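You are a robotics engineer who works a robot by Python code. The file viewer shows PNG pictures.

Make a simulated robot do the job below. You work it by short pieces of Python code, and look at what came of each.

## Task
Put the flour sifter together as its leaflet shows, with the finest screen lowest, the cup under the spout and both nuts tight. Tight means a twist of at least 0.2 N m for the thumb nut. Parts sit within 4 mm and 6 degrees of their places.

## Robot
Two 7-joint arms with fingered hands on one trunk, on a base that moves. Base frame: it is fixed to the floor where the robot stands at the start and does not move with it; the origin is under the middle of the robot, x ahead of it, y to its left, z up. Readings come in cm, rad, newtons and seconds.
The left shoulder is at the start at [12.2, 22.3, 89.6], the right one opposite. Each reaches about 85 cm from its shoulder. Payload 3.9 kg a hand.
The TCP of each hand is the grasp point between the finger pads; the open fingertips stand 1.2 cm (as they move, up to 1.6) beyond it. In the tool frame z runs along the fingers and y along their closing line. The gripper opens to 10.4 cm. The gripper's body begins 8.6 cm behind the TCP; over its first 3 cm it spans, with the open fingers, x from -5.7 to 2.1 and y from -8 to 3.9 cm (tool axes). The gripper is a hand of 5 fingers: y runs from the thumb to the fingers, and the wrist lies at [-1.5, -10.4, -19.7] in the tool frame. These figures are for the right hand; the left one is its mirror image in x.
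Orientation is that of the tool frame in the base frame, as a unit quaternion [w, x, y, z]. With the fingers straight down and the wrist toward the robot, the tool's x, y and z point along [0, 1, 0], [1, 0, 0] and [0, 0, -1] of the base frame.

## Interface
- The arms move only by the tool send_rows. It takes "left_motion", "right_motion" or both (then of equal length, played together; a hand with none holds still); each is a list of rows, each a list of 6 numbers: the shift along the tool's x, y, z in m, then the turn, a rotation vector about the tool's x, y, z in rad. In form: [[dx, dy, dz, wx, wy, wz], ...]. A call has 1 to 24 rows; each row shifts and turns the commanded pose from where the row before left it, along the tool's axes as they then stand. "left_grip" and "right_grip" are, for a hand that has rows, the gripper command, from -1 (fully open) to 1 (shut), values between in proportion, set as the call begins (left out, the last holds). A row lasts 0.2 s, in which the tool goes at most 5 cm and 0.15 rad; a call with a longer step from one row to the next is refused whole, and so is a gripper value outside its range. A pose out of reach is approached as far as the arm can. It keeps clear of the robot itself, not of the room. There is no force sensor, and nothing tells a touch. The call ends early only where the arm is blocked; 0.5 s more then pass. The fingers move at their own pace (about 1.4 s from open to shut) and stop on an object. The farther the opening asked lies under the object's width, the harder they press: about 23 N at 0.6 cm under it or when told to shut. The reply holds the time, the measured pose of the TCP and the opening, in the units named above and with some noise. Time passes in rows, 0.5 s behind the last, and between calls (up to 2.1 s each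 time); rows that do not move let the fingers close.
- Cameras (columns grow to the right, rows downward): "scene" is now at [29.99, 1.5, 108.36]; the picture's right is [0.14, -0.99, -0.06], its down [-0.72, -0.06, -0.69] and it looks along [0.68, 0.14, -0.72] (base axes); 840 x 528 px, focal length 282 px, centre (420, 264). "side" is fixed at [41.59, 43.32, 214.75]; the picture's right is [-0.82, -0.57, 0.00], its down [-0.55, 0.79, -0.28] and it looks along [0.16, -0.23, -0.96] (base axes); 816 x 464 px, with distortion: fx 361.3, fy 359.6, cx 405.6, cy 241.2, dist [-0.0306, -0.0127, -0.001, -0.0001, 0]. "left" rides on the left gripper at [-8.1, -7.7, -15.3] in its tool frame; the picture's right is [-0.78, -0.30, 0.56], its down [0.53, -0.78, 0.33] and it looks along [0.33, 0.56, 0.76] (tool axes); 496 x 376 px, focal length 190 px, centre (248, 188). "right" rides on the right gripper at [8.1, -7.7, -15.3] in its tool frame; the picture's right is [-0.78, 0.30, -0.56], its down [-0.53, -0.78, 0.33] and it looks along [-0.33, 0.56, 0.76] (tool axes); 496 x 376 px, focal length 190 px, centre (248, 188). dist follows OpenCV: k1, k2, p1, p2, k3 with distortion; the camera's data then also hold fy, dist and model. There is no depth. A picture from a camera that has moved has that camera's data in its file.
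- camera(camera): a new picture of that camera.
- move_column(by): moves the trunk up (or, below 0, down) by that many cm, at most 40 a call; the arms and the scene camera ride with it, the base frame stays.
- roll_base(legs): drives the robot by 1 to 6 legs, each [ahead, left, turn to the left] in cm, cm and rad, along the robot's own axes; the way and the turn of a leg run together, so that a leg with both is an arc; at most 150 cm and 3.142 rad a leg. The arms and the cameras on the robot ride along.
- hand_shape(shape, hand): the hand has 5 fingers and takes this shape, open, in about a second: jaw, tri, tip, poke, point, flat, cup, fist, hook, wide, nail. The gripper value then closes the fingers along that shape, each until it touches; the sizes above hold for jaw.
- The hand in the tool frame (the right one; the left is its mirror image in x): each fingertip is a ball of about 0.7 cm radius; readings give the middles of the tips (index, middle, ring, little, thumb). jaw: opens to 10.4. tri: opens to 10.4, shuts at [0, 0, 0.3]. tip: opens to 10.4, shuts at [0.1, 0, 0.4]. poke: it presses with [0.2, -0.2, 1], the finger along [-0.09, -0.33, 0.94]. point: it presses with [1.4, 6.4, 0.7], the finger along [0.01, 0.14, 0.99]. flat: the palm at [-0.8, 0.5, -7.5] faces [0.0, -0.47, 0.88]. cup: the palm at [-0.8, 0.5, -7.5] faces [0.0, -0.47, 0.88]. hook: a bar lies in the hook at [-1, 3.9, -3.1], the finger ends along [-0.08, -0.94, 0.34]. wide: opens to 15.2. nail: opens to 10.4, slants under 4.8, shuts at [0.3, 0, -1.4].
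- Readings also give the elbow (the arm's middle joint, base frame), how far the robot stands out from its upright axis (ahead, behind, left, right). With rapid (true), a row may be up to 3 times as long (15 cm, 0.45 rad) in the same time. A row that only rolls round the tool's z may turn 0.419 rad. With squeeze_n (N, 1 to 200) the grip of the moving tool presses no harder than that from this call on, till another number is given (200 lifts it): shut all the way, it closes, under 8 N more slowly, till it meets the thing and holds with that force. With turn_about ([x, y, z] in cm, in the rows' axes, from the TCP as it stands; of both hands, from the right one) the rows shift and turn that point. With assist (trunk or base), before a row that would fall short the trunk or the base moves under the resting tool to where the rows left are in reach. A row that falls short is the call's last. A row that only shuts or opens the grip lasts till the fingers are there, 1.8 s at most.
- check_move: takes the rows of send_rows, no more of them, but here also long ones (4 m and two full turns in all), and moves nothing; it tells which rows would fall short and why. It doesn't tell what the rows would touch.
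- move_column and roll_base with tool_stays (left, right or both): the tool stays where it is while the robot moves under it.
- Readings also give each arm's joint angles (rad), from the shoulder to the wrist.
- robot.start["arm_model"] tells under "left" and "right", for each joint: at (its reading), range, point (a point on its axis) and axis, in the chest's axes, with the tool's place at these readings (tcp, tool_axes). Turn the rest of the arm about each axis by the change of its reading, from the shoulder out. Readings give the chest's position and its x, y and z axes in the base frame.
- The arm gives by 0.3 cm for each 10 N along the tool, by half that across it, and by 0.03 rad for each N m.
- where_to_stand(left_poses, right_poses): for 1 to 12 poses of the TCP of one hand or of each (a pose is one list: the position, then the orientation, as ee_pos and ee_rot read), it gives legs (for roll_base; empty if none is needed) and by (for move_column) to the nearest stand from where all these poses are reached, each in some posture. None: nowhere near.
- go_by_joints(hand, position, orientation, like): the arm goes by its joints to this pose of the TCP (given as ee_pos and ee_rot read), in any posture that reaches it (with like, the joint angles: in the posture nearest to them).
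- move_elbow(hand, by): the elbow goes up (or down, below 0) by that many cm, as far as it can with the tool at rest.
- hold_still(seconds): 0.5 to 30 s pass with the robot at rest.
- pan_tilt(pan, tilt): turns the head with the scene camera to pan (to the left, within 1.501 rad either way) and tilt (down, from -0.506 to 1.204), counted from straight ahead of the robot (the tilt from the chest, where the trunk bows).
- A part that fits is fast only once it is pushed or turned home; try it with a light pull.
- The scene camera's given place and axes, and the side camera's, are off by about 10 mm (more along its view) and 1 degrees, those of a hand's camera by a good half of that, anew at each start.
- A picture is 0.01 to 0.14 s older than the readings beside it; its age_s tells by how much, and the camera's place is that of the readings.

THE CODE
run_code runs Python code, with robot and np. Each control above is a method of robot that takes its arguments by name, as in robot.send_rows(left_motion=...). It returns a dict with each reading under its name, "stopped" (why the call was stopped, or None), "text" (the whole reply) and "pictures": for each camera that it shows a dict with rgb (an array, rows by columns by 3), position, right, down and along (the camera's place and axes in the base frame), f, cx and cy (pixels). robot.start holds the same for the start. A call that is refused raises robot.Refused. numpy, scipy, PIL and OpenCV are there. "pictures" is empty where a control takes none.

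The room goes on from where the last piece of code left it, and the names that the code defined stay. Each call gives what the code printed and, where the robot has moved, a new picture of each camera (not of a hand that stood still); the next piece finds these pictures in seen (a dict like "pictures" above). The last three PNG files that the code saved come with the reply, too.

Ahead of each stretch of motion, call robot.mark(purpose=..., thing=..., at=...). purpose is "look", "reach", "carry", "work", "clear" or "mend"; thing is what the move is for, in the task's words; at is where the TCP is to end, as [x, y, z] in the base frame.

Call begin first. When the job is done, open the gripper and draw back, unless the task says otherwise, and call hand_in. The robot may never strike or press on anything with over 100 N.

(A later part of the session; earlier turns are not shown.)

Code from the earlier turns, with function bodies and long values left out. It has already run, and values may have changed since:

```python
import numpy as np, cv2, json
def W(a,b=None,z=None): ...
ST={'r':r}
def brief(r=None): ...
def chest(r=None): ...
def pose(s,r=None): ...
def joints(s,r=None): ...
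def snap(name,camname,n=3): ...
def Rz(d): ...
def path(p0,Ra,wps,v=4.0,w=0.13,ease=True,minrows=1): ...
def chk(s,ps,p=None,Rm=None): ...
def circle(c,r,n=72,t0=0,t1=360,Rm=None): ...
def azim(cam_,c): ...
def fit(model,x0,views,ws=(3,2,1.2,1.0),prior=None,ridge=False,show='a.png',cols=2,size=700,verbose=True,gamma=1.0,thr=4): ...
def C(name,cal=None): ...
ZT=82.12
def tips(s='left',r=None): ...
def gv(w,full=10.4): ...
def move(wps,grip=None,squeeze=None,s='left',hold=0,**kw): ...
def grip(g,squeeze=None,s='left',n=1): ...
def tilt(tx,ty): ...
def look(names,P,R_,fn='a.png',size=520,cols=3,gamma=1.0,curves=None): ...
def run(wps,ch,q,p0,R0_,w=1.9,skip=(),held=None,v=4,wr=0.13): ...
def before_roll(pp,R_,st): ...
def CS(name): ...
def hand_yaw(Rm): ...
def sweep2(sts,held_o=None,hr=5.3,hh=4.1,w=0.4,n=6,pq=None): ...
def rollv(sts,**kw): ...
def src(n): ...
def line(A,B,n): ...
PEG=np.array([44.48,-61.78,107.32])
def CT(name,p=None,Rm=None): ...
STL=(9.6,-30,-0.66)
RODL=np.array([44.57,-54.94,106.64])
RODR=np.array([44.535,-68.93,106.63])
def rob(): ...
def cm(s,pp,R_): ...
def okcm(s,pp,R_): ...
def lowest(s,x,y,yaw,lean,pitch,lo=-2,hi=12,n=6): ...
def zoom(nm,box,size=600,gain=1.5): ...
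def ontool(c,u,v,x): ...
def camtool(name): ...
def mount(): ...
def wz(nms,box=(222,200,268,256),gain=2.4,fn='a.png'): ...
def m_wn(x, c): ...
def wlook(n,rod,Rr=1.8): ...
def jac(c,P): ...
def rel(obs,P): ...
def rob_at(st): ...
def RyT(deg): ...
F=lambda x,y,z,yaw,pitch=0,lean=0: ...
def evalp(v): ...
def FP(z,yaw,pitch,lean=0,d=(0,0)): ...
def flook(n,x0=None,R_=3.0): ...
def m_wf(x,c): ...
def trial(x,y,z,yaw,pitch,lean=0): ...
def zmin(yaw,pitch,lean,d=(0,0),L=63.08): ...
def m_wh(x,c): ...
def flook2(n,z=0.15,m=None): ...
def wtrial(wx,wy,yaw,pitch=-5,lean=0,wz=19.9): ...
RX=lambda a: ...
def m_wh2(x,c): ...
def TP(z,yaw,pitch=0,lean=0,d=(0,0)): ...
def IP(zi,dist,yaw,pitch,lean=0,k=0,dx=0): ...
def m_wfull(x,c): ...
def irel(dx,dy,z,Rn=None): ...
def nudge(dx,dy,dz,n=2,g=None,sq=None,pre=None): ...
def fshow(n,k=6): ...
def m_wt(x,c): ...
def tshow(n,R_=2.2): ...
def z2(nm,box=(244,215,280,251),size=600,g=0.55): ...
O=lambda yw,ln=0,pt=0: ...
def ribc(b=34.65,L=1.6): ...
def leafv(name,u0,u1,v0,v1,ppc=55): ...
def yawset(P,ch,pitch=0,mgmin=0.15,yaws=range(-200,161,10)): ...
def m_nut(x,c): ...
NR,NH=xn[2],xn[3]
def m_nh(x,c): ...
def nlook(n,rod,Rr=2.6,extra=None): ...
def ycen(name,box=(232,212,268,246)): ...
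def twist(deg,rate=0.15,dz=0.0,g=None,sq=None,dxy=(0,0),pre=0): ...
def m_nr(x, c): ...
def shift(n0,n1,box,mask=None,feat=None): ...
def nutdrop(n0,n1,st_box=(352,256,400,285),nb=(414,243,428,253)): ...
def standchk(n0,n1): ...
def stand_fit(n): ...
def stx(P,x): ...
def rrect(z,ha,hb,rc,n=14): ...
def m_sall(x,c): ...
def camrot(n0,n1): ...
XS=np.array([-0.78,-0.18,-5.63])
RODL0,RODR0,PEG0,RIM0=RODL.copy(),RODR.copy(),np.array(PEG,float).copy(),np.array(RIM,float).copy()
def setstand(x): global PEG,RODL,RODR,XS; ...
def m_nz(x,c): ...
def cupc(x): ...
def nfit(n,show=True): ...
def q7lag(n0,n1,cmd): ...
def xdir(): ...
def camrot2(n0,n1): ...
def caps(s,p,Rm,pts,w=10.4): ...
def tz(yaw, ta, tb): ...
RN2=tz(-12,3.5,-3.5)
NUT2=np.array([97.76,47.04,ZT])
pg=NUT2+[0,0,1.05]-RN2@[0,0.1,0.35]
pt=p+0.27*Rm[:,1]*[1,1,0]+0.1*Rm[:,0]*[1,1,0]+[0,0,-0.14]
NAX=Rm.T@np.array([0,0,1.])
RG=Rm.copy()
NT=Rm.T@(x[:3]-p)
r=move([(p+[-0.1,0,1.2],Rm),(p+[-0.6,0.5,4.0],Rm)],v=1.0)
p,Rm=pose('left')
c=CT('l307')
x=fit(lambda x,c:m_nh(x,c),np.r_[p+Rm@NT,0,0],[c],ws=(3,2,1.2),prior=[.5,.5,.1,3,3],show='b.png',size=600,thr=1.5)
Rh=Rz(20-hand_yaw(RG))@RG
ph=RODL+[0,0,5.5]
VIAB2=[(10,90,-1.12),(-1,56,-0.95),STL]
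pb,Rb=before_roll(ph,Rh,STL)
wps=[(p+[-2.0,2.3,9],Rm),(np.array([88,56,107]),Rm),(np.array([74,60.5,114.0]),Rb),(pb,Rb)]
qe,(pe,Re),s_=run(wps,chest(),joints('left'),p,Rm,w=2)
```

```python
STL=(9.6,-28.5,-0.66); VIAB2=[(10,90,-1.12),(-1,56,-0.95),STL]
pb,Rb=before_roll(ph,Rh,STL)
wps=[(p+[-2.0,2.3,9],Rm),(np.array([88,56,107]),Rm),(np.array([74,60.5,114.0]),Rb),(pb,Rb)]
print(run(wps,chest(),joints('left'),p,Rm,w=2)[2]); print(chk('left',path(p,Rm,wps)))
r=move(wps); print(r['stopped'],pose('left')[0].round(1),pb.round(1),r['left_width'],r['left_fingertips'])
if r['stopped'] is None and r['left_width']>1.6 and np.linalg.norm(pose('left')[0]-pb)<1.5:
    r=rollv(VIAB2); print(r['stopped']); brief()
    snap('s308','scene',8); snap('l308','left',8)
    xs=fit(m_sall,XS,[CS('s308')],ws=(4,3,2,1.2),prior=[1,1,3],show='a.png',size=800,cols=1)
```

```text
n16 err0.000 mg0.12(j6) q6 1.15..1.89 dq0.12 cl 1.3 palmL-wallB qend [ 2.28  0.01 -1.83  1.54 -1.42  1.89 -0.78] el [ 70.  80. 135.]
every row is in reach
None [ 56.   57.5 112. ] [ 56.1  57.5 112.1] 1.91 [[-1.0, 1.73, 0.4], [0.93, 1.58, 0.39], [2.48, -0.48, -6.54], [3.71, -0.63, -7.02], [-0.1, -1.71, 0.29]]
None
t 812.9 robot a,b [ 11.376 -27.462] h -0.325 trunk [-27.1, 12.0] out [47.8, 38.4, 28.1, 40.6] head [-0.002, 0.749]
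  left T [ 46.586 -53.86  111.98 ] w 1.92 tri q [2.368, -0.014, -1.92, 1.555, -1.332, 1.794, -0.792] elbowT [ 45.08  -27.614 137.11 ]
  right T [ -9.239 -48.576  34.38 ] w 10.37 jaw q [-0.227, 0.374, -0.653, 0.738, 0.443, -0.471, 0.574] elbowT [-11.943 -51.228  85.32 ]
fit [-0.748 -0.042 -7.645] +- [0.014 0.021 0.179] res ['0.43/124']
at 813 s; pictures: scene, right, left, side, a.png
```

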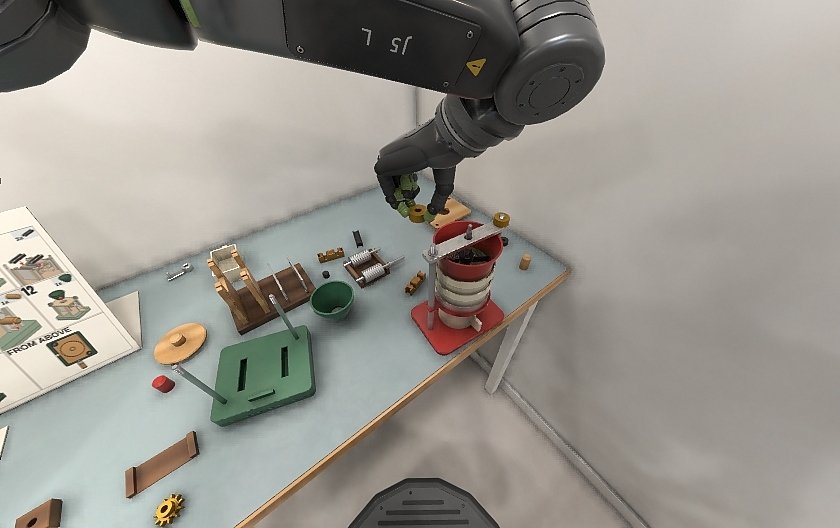

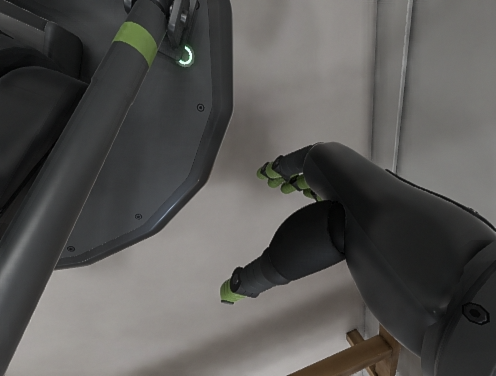

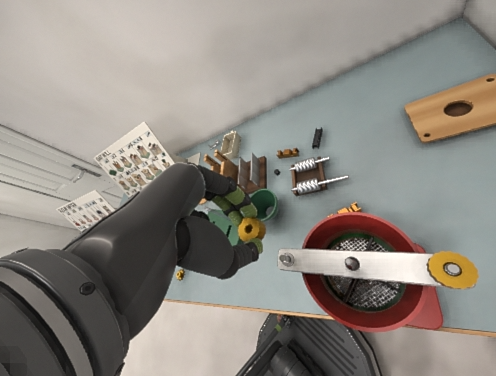

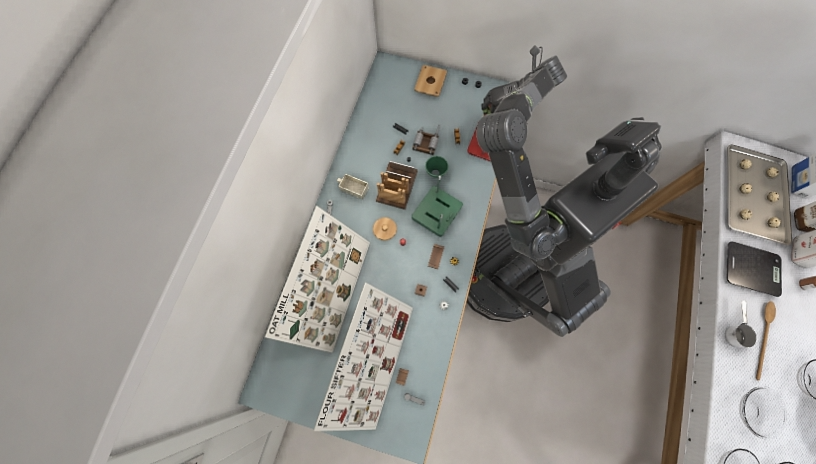

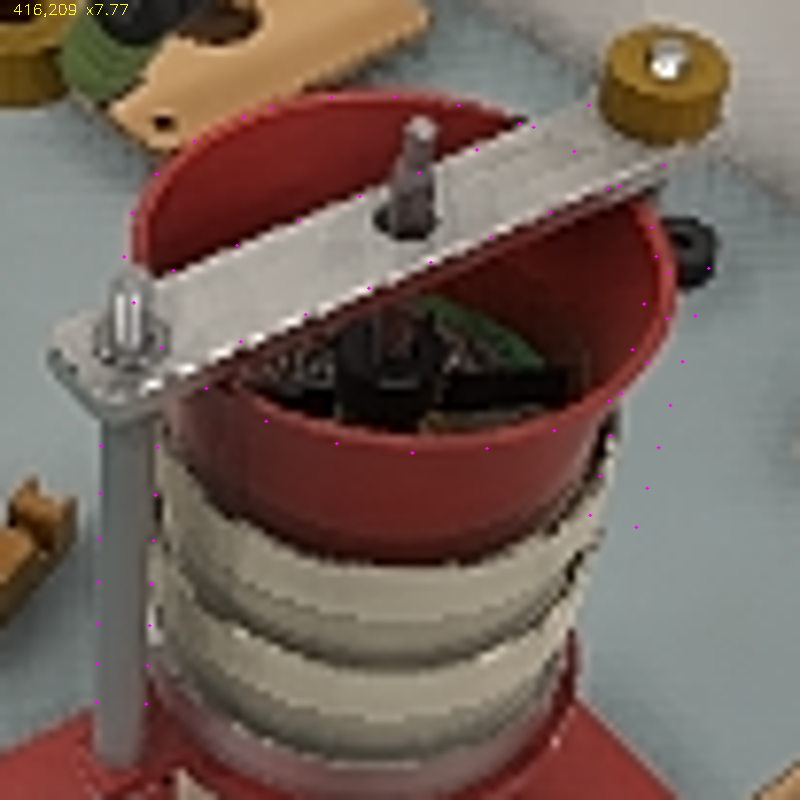

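```python
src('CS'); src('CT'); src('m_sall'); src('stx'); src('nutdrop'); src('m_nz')
c=CT('l308'); cs=CS('s308'); p,Rm=pose('left'); c['tool']=cs['tool']=(p,Rm)
NBt=NT-NAX*NH+np.array([0.02,0.02,0.04]); NB=NBt.copy(); print('NB',NB)
cv=lambda cc:[circle(np.r_[RODL[:2],104.97],0.8,12),np.array([RODL,RODL]),np.array([PEG,PEG]),np.array([RODR,RODR]),circle(np.r_[RODR[:2],106.25],NR,16),circle(p+Rm@NT,NR,16)]
look([c,cs],RODL+[0.5,-2,1],7,size=900,cols=2,curves=cv,gamma=0.8)
look([c,cs],RODR,4,size=600,cols=2,curves=cv,gamma=0.8,fn='b.png')
```

```text
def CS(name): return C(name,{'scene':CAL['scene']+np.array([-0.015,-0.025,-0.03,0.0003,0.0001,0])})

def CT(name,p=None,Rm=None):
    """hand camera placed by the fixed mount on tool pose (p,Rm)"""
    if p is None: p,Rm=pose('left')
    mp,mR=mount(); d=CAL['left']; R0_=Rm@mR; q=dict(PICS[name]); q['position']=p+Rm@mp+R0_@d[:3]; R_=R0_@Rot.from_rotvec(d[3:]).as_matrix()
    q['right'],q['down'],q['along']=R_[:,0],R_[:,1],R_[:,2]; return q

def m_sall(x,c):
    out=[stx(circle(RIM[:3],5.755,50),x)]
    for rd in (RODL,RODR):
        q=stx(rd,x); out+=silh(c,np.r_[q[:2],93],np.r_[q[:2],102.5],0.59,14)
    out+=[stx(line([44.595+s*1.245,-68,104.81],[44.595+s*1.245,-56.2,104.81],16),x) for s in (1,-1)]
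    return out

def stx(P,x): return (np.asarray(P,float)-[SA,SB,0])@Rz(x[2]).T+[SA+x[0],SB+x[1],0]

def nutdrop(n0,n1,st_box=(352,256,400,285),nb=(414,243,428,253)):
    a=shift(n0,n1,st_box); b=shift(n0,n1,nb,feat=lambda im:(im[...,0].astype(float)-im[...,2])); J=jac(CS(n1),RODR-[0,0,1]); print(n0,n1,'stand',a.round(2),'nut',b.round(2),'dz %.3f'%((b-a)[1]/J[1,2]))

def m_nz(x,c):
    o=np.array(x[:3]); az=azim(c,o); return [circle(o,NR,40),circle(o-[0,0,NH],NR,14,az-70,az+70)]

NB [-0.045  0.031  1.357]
at 813 s; pictures: a.png, b.png
```

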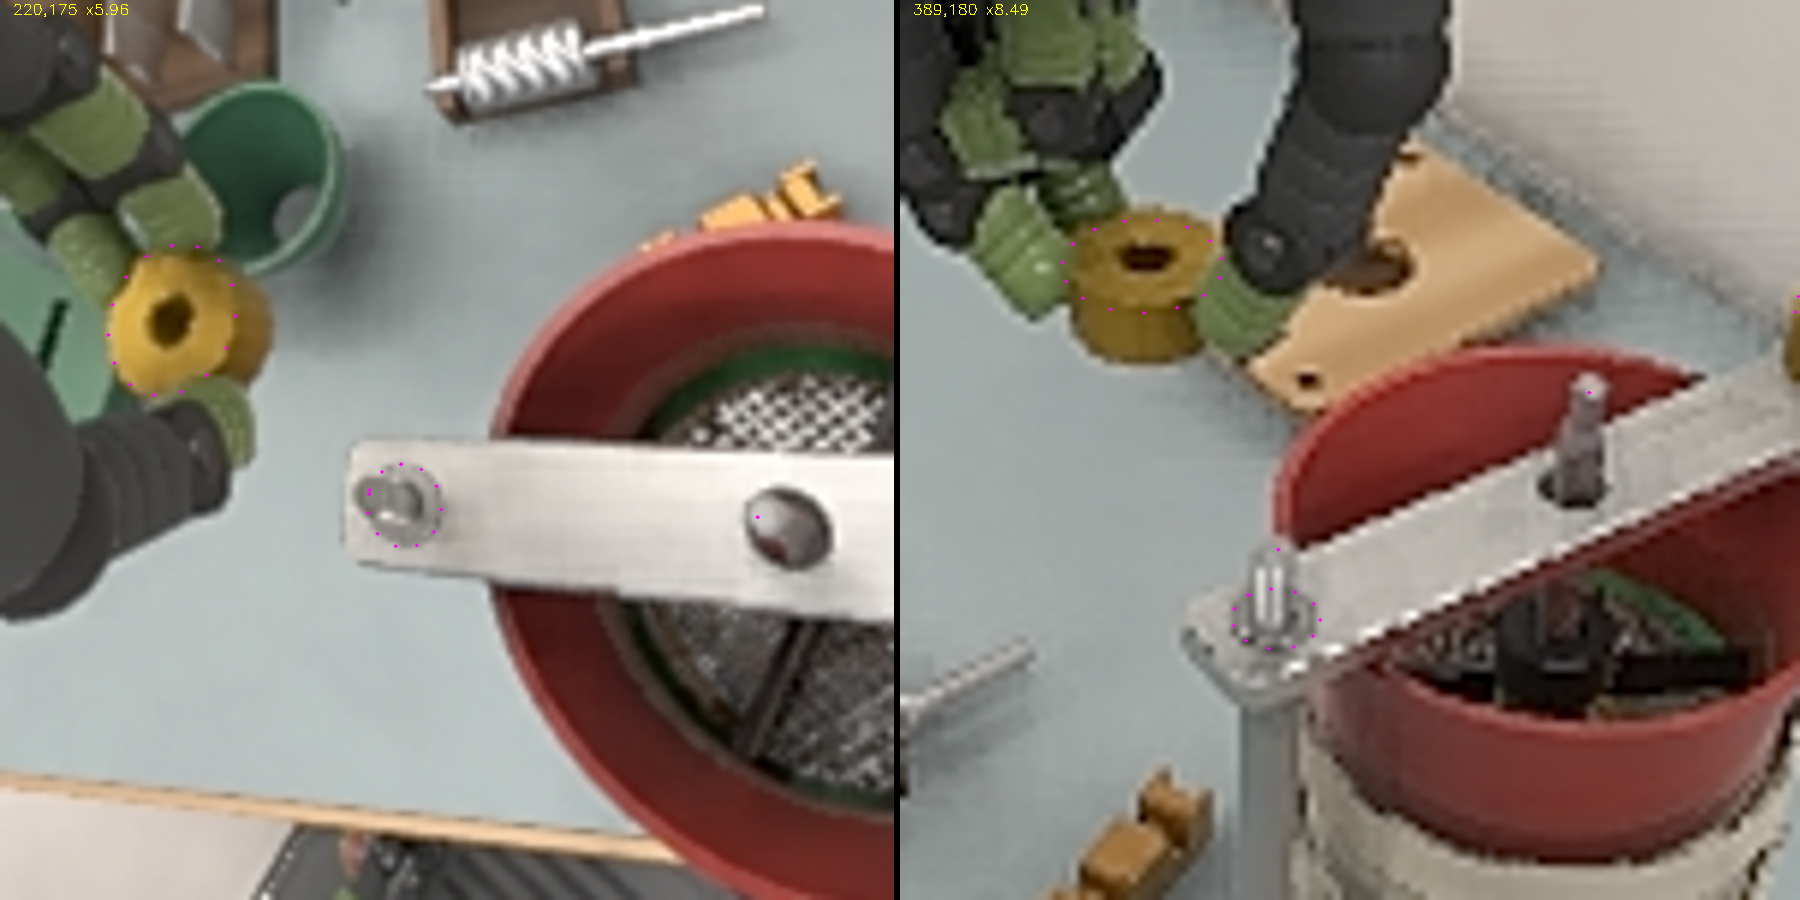

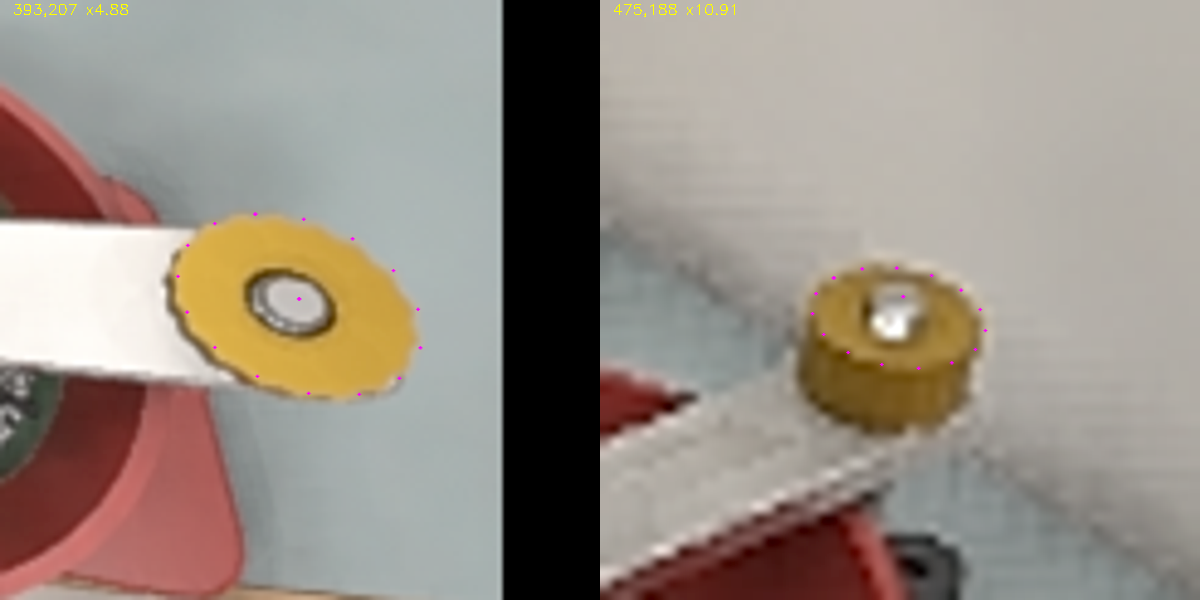

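```python
ROD=RODL+np.array([-0.03,0.02,0]); Rh=Rz(20-hand_yaw(RG))@RG; ph=ROD+[0,0,0.6]-Rh@NB
r=move([(ph+[0.2,0.1,1.6],Rh),(ph,Rh)],v=1.2); print(r['stopped'],r['left_width'],joints('left').round(2))
c,cs,o=nlook(309,ROD)
```

```text
None 1.94 [ 2.23 -0.05 -1.83  1.58 -1.43  1.86 -0.68]
pred underside - rod top [-0.01  0.15  0.73] yaw 19.8
at 814 s; pictures: scene, left, side, a.png
```

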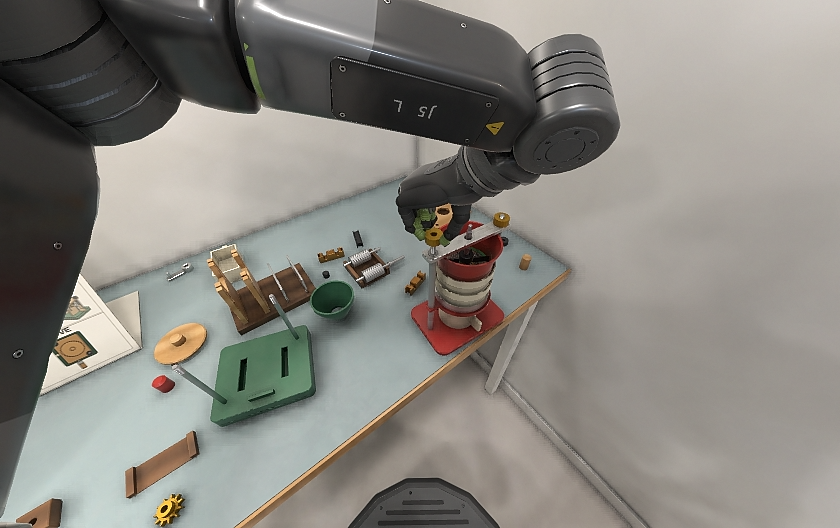

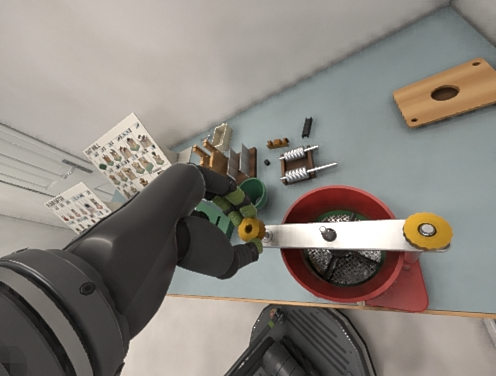

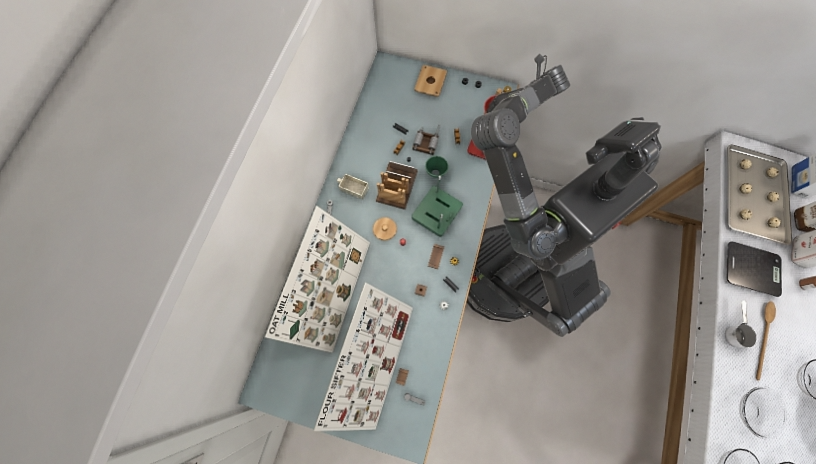

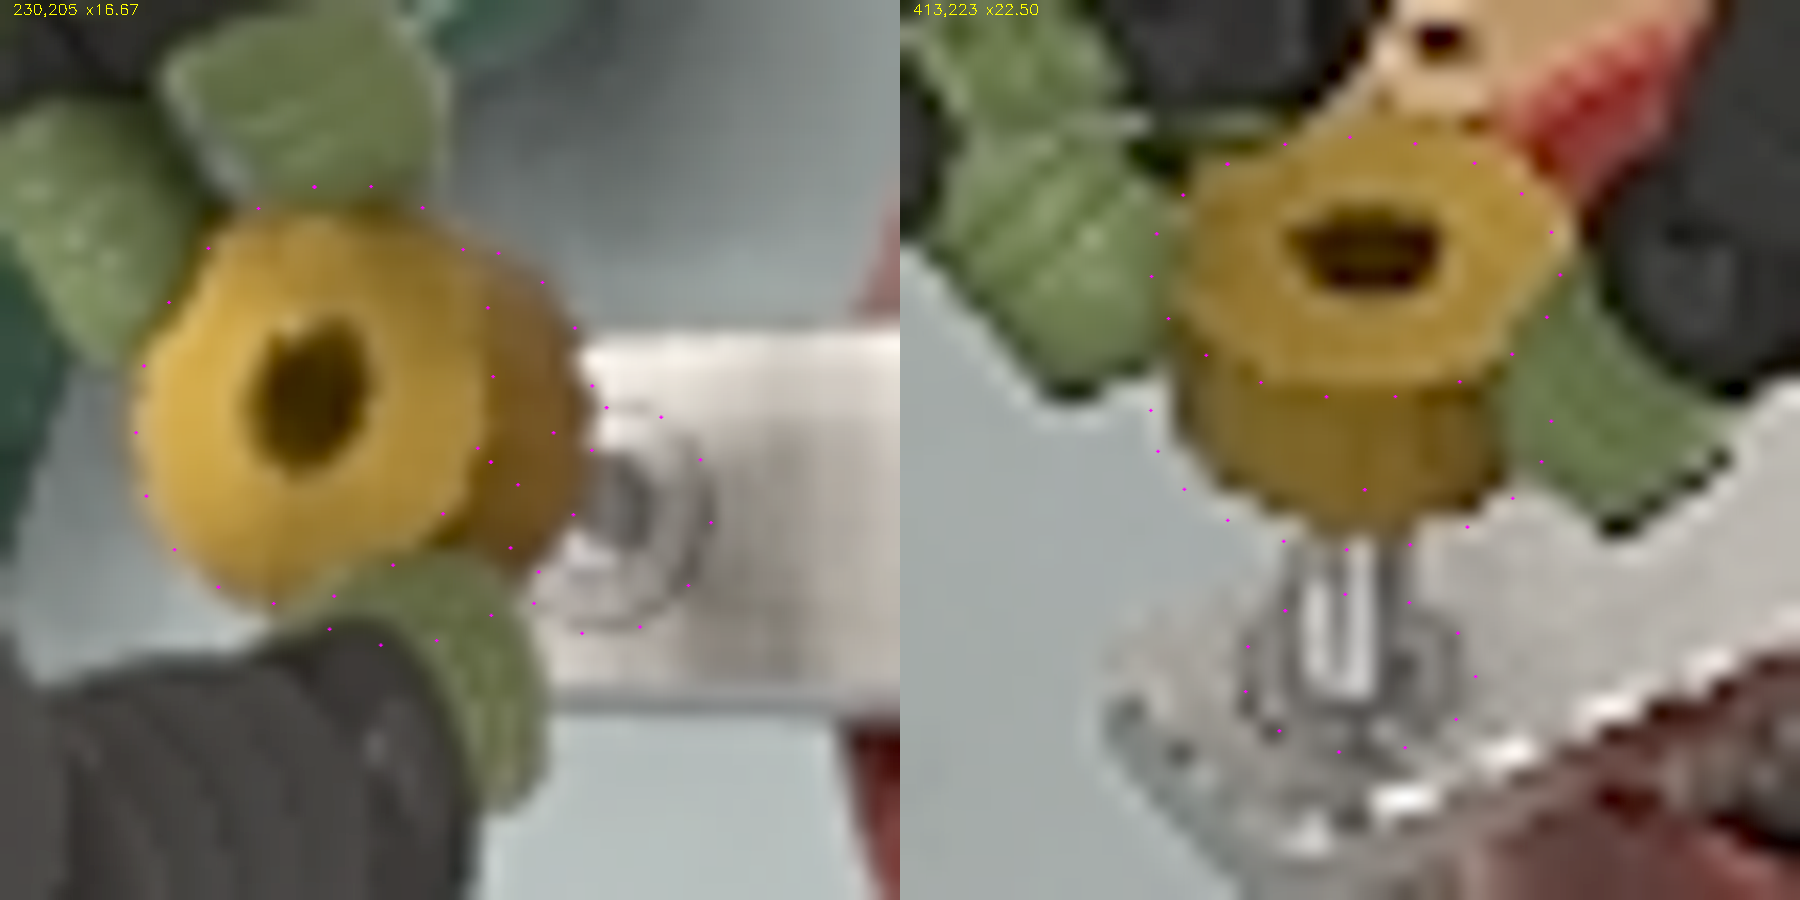

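```python
d,res,sd=rel([(c,np.array([-0.3,0.36])),(cs,np.array([1.07,-0.35]))],o); print(d.round(2),res.round(2),sd.round(2)); off=(o-ROD)+d; print('true underside - rod top',off.round(2))
xn=fit(lambda x,cc:m_nh(x,cc) if cc is c else m_nz(x,cc),np.r_[o+[0,0,NH]+d,0,0],[c],ws=(2,1.2),prior=[.3,.3,.05,4,4],show=None,thr=1.5)
xn=fit(lambda x,cc:[circle(x[:3],NR,24,azim(cc,x[:3])-60,azim(cc,x[:3])+40,tilt(x[3],x[4])),circle(x[:3],0.45,16,0,360,tilt(x[3],x[4])),circle(x[:3]-tilt(x[3],x[4])[:,2]*NH,NR,20,azim(cc,x[:3])-80,azim(cc,x[:3])+45,tilt(x[3],x[4]))],np.r_[o+[0,0,NH]+d,0,0],[cs],ws=(2,1.2),prior=[.3,.3,.1,4,4],show='a.png',thr=1.5)
```

```text
[-0.11 -0.07  0.15] [ 0.12  0.2  -0.25 -0.21] [0.03 0.03 0.05]
true underside - rod top [-0.11  0.08  0.88]
fit [ 44.359 -55.041 108.758  -2.031  -0.487] +- [0.018 0.027 0.043 0.77  1.303] res ['0.20/65']
fit [ 44.398 -55.066 108.768  -2.366  -0.47 ] +- [0.081 0.067 0.089 0.937 1.131] res ['0.09/60']
at 814 s; pictures: a.png
```

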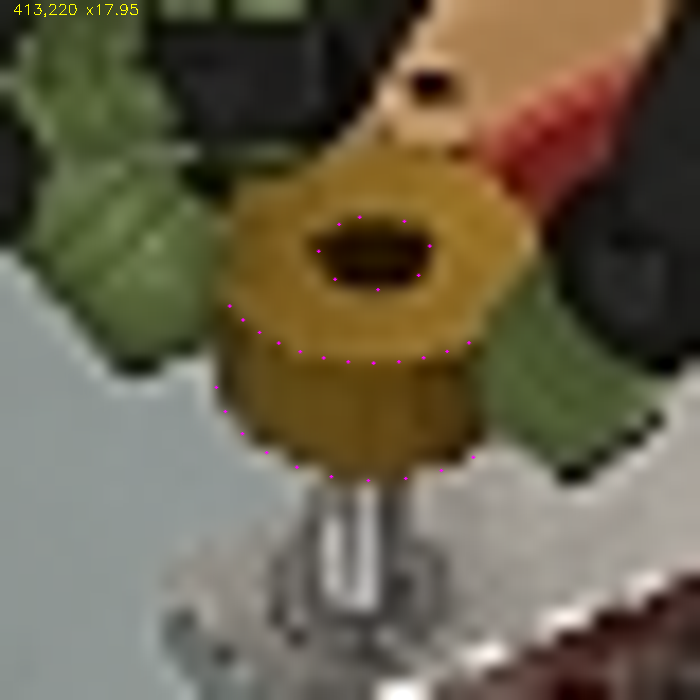

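```python
p,Rm=pose('left'); Rn=tilt(-1.8,-0.4).T@Rm; print('hand z',Rn[:,2].round(3)); NAX=Rn.T@np.array([0,0,1.])
ou=p+Rm@NB; t0=ou+np.array([0.08,-0.06,0])-Rn@NB
r=move([(t0+[0,0,-0.45],Rn),(t0+[0,0,-1.25],Rn)],v=0.25); print(r['stopped'],r['left_width'],r['left_fingertips'],pose('left')[0].round(2),(t0+[0,0,-1.25]).round(2))
c,cs,o=nlook(310,ROD)
def stchk(n0,n1):
    print('bg',shift(n0,n1,(205,330,315,425)).round(2),shift(n0,n1,(515,250,572,285)).round(2),'base',shift(n0,n1,(410,300,450,358)).round(2),shift(n0,n1,(470,295,508,335)).round(2),'nut1',shift(n0,n1,(490,208,514,232)).round(2))
stchk('s309','s310')
```

```text
hand z [ 0.075  0.004 -0.997]
None 1.99 [[-0.8, 1.72, 0.32], [0.9, 1.45, 0.33], [2.48, -0.35, -6.45], [3.71, -0.63, -7.02], [-0.07, -1.77, 0.27]] [ 44.48 -55.22 107.64] [ 44.37 -55.02 107.47]
pred underside - rod top [ 0.18 -0.12 -0.35] yaw 19.9
bg [-0.35 -0.48] [ 0.11 -0.48] base [-0.05 -0.55] [ 0.05 -0.58] nut1 [ 0.24 -0.94]
at 816 s; pictures: scene, left, side, a.png
```

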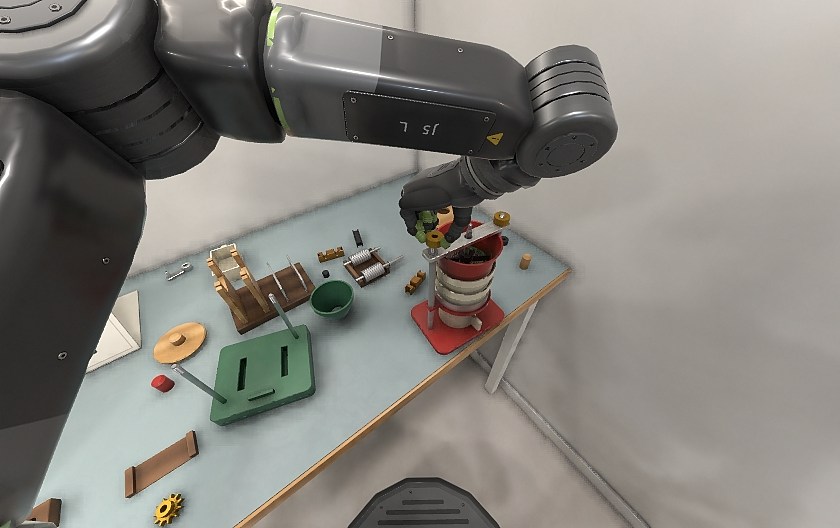

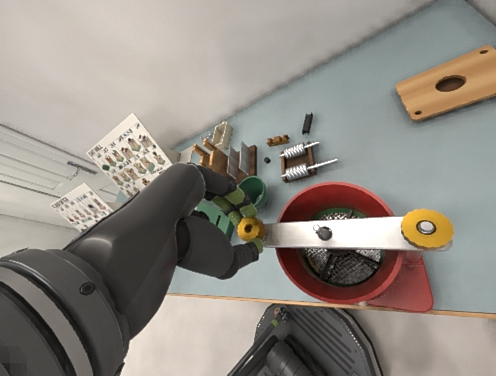

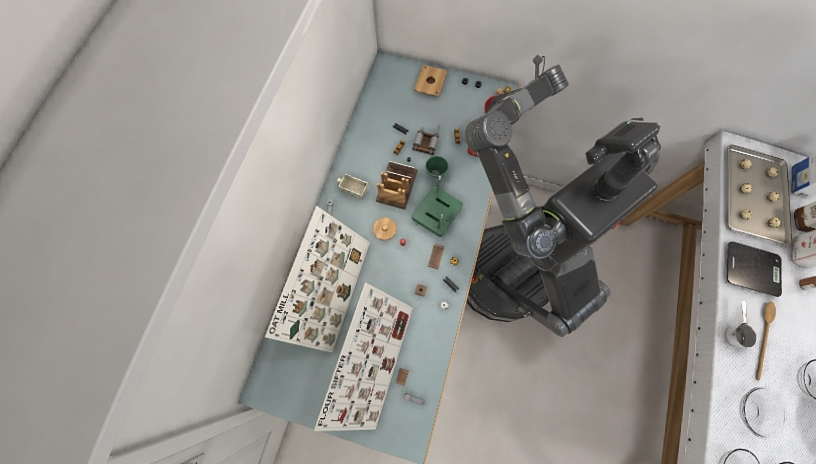

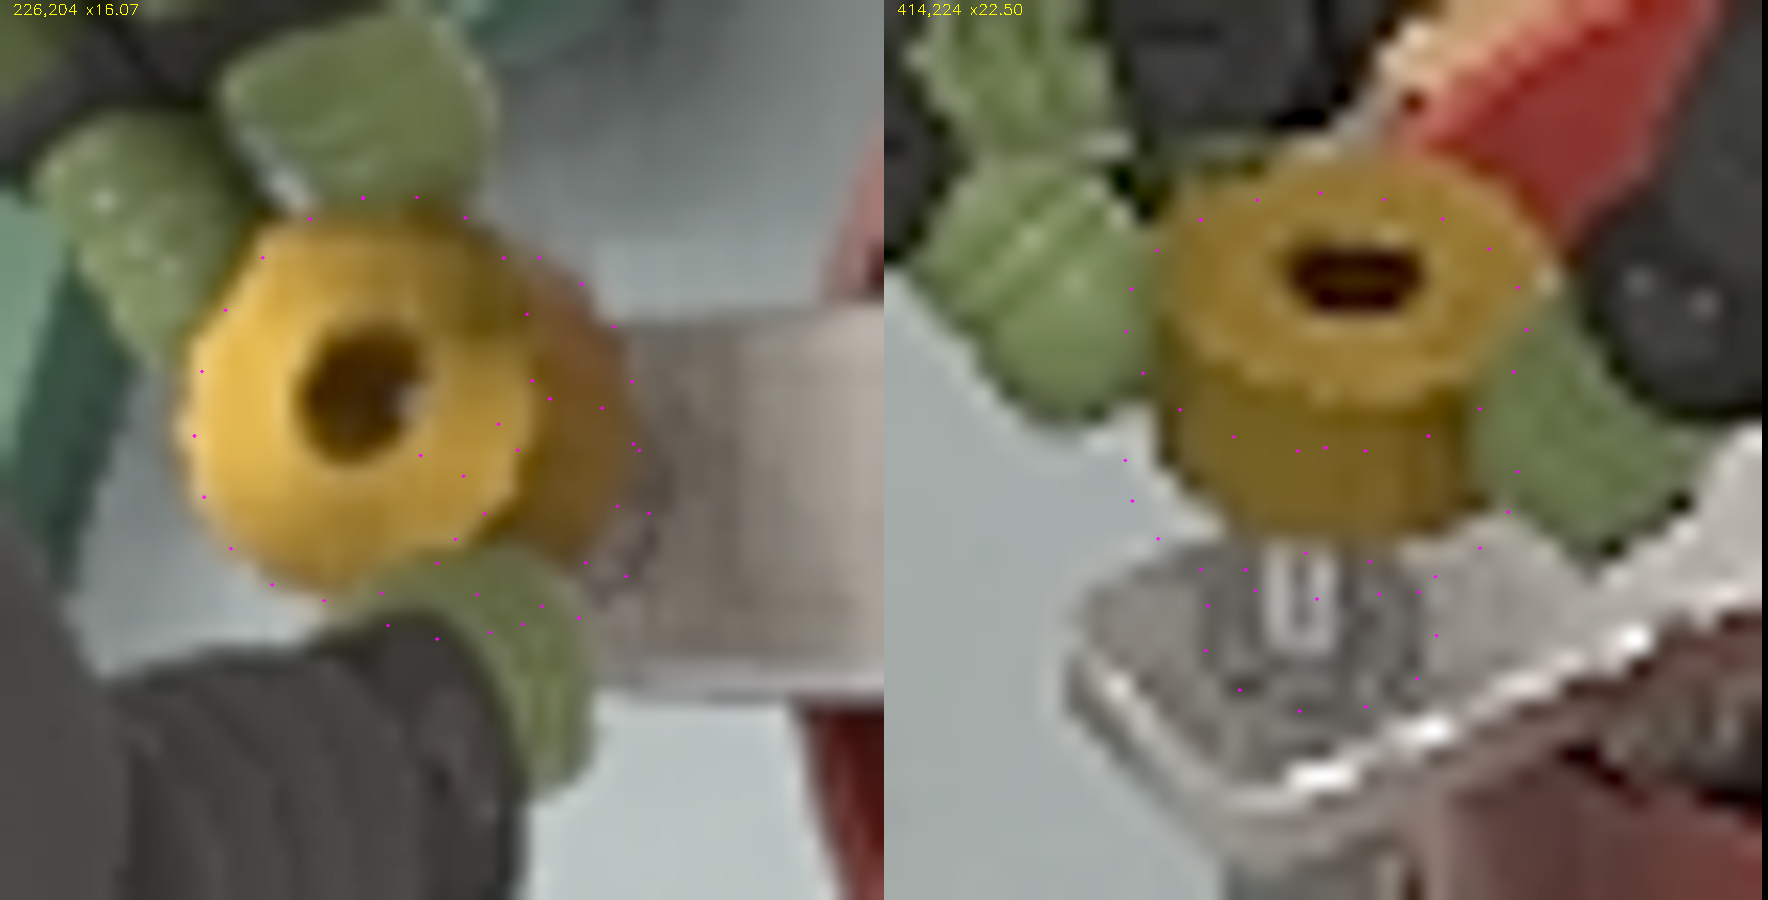

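```python
d,res,sd=rel([(c,np.array([-1.56,0.6])),(cs,np.array([1.87,-1.96]))],o); print(d.round(2),res.round(2),sd.round(2)); off=(o-ROD)+d; print('true underside - rod top',off.round(2))
mn=lambda x,cc:[circle(x[:3],NR,24,azim(cc,x[:3])-60,azim(cc,x[:3])+40,tilt(x[3],x[4])),circle(x[:3],0.45,16,0,360,tilt(x[3],x[4])),circle(x[:3]-tilt(x[3],x[4])[:,2]*NH,NR,20,azim(cc,x[:3])-80,azim(cc,x[:3])+45,tilt(x[3],x[4]))]
xa=fit(m_nh,np.r_[o+[0,0,NH]+d,0,0],[c],ws=(2,1.2),prior=[.3,.3,.05,4,4],show='b.png',thr=1.5)
xb=fit(mn,np.r_[o+[0,0,NH]+d,0,0],[cs],ws=(2,1.2),prior=[.3,.3,.1,4,4],show='a.png',thr=1.5)
def m_br(x,cc):
    X=XS+np.array([x[0],x[1],x[2]]); out=[stx(line([44.595+s*1.245,-67,104.81+x[3]],[44.595+s*1.245,-57.5,104.81+x[3]],16),X) for s in (1,-1)]
    out.append(circle(stx(RODR0,X)*[1,1,0]+[0,0,106.27+x[3]],NR,30)); return out
for cc in (CT('l309',*C_) if False else c,cs): fit(m_br,[0,0,0,0],[cc],ws=(2,1.2),prior=[.3,.3,1,.1],show=None,thr=1.5)
```

```text
[-0.22 -0.13  0.5 ] [ 0.09  0.14 -0.18 -0.16] [0.03 0.03 0.05]
true underside - rod top [-0.04 -0.26  0.15]
fit [ 44.448 -55.541 108.039   1.031  -1.299] +- [0.023 0.03  0.045 0.826 1.471] res ['0.29/60']
fit [ 44.485 -55.365 108.018   1.82    0.689] +- [0.08  0.067 0.091 0.997 1.255] res ['0.11/60']
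fit [ 0.075  0.057 -0.384 -0.047] +- [0.015 0.012 0.087 0.051] res ['0.27/62']
fit [-0.027  0.086  0.268  0.021] +- [0.067 0.108 0.208 0.086] res ['0.19/62']
at 816 s; pictures: b.png, a.png
```

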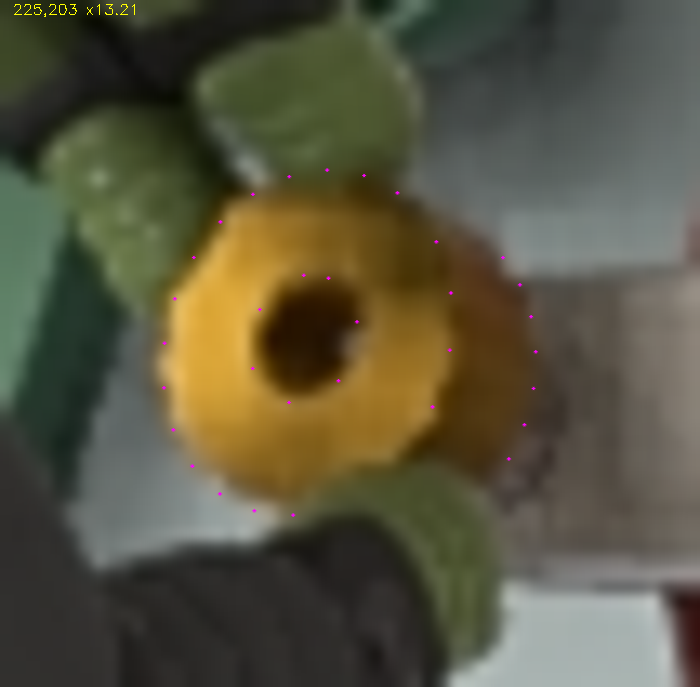

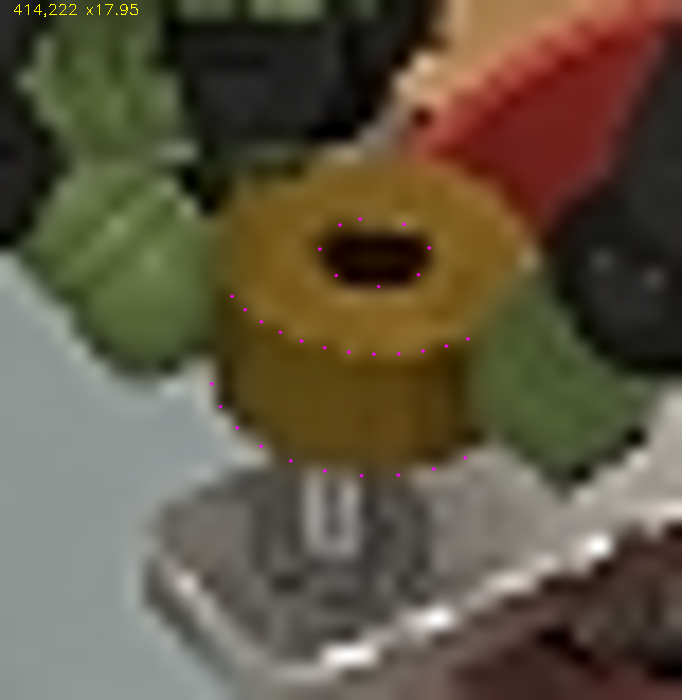

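```python
p,Rm=pose('left')
r=move([(p+[0,0.05,0.35],Rm),(p+[0,0.1,0.55],Rm)],v=0.3); print(r['left_width'],r['left_fingertips'],pose('left')[0].round(2),joints('left').round(2))
c,cs,o=nlook(311,ROD); stchk('s309','s311')
xa=fit(m_nh,np.r_[o+[0,0,NH],0,0],[c],ws=(3,2,1.2),prior=[.3,.3,.1,4,4],show=None,thr=1.5)
xb=fit(mn,np.r_[o+[0,0,NH+0.15],0,0],[cs],ws=(3,2,1.2),prior=[.3,.3,.1,4,4],show=None,thr=1.5)
for cc in (c,cs): fit(m_br,[0,0,0,0],[cc],ws=(2,1.2),prior=[.3,.3,1,.1],show=None,thr=1.5)
```

```text
1.83 [[-0.88, 1.74, 0.41], [0.9, 1.45, 0.33], [2.48, -0.35, -6.45], [3.71, -0.63, -7.02], [0.03, -1.82, 0.31]] [ 44.53 -54.91 107.75] [ 2.13 -0.04 -1.74  1.56 -1.52  1.97 -0.69]
pred underside - rod top [ 0.22  0.19 -0.24] yaw 19.8
bg [-0.46 -0.41] [ 0.23 -0.55] base [ 0.05 -0.55] [ 0.19 -0.59] nut1 [ 0.4  -0.99]
fit [ 44.627 -55.005 107.677   0.624  -1.578] +- [0.023 0.043 0.066 0.787 1.343] res ['0.18/62']
fit [ 44.629 -55.288 107.818  -0.019  -0.863] +- [0.08  0.067 0.091 1.006 1.198] res ['0.12/60']
fit [ 0.126  0.177 -0.342 -0.025] +- [0.014 0.012 0.086 0.052] res ['0.23/59']
fit [-0.027  0.075  0.212  0.01 ] +- [0.066 0.106 0.195 0.086] res ['0.15/62']
at 817 s; pictures: scene, side, a.png
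```

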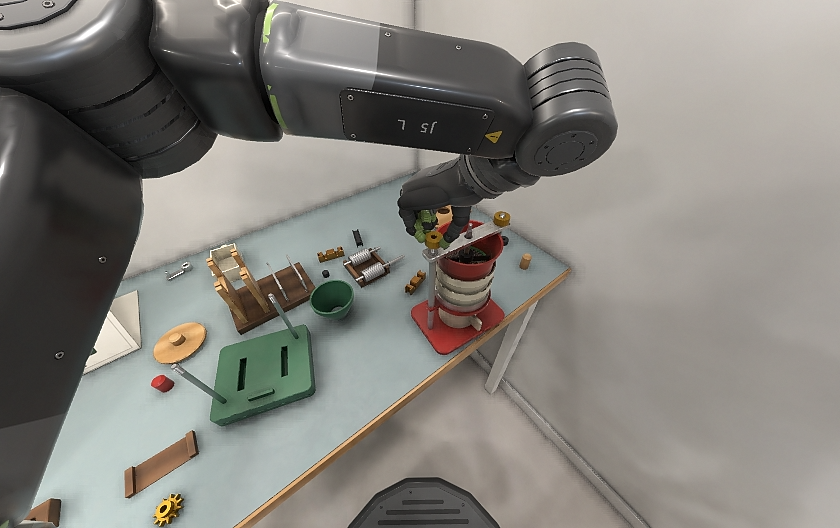

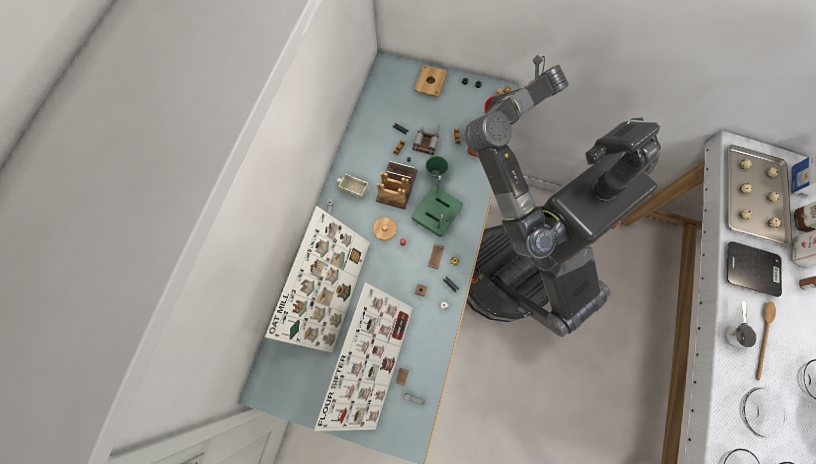

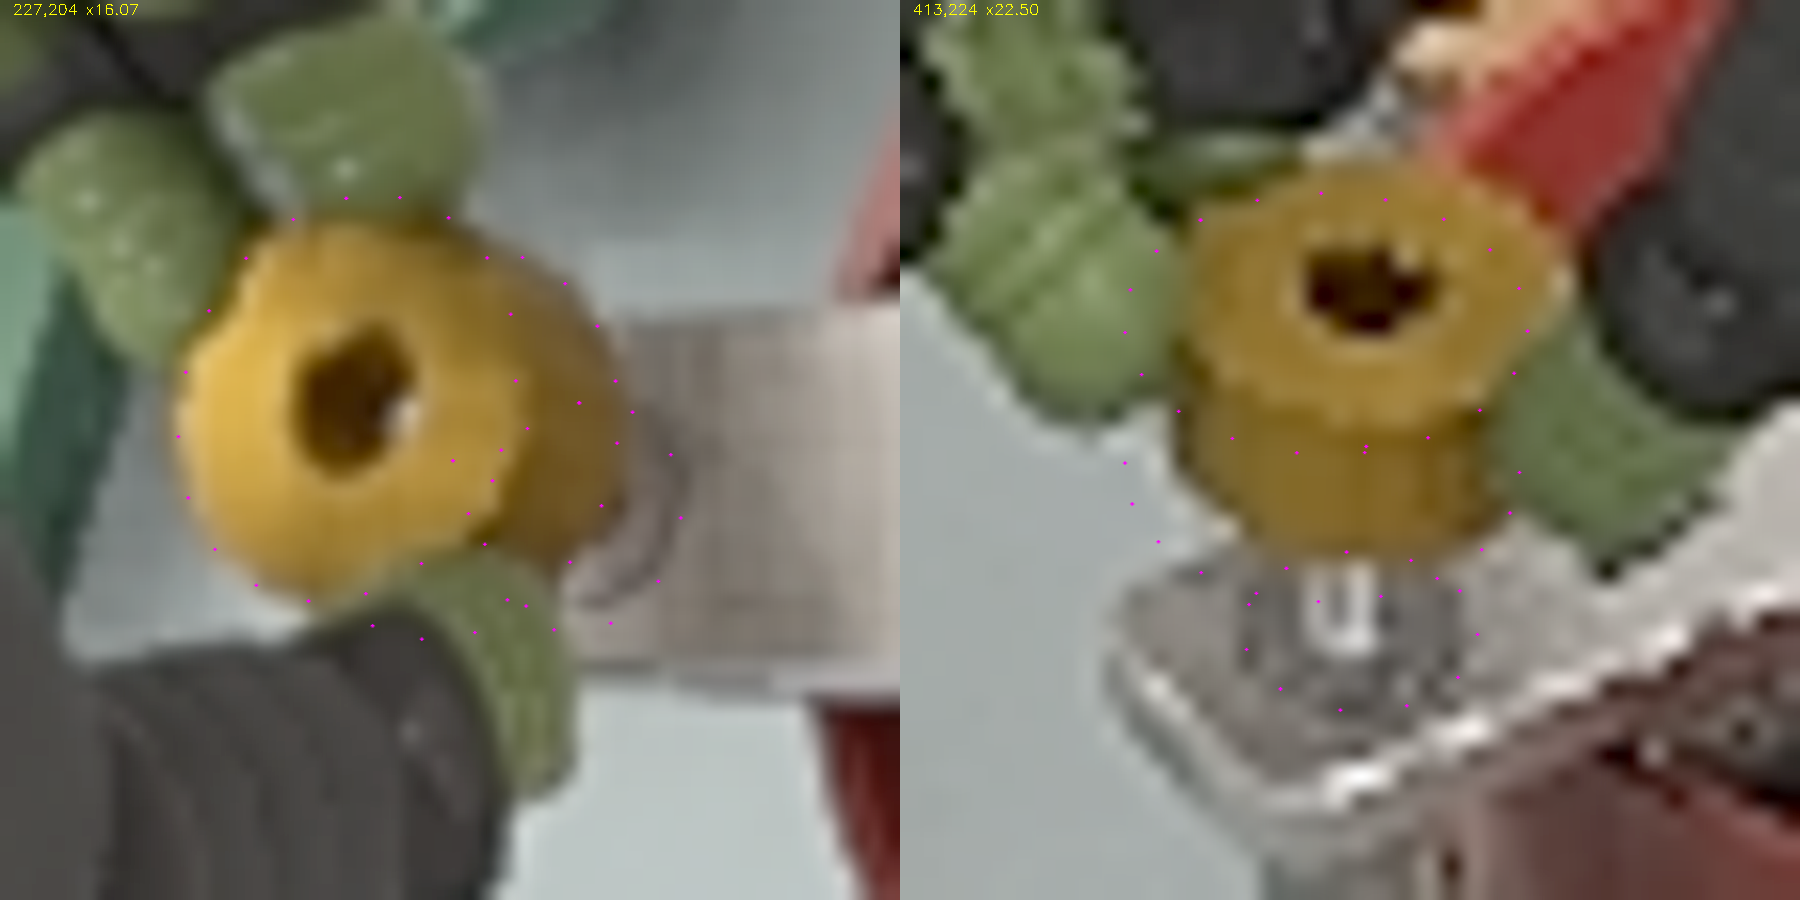

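```python
d,res,sd=rel([(c,np.array([-0.2,1.1])),(cs,np.array([2.5,-1.38]))],o); print(d.round(2),res.round(2),sd.round(2)); off=(o-ROD)+d; print('true underside - rod top',off.round(2))
print(jac(c,o).round(1),jac(cs,o).round(1))
for n in (308,309,310,311): print(n,C('s%d'%n)['position'].round(2),C('s%d'%n)['along'].round(4),C('l%d'%n)['position'].round(2))
print(ST['r']['chest position'],ST['r']['chest axes'])
```

```text
[-0.26 -0.22  0.37] [ 0.1   0.17 -0.22 -0.18] [0.03 0.03 0.05]
true underside - rod top [-0.03 -0.03  0.13]
[[ 0.1 -7.8 -5. ]
 [-9.1  1.2 -2.2]] [[-4.2 -5.2  0.1]
 [-3.5  2.7 -5. ]]
308 [ 20.37 -34.42 134.64] [ 0.561 -0.423 -0.712] [ 41.16 -64.74 128.  ]
309 [ 20.36 -34.39 134.63] [ 0.561 -0.423 -0.711] [ 38.83 -65.42 124.75]
310 [ 20.38 -34.42 134.48] [ 0.561 -0.422 -0.712] [ 39.1  -66.23 123.56]
311 [ 20.42 -34.43 134.46] [ 0.561 -0.422 -0.712] [ 39.06 -66.12 123.66]
[18.11, -22.13, 115.4] [[0.9465, -0.3179, -0.0545], [0.3185, 0.9479, 0.0014], [0.0512, -0.0187, 0.9985]]
at 817 s; pictures: none, as the robot has not moved
```

```python
p,Rm=pose('left')
r=move([(p+[0.02,0.04,-0.6],Rm)],v=0.2); print(r['left_width'],r['left_fingertips'],pose('left')[0].round(2),joints('left').round(2))
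c,cs,o=nlook(312,ROD); stchk('s311','s312')
xb=fit(mn,np.r_[o+[0,-0.1,NH+0.3],0,0],[cs],ws=(3,2,1.2),prior=[.3,.3,.2,4,4],show=None,thr=1.5)
```

```text
1.8 [[-0.88, 1.74, 0.41], [0.9, 1.45, 0.33], [2.48, -0.35, -6.45], [3.71, -0.63, -7.02], [0.03, -1.82, 0.31]] [ 44.44 -55.06 107.32] [ 2.12 -0.04 -1.74  1.56 -1.52  1.96 -0.68]
pred underside - rod top [ 0.13  0.04 -0.67] yaw 19.8
bg [ 0.08 -0.05] [-0.03  0.01] base [ 0.02 -0.01] [-0.01 -0.  ] nut1 [-0.01 -0.03]
fit [ 44.523 -55.206 107.401   1.494   0.256] +- [0.125 0.105 0.147 1.018 1.196] res ['0.12/60']
at 818 s; pictures: scene, left, side, a.png
```

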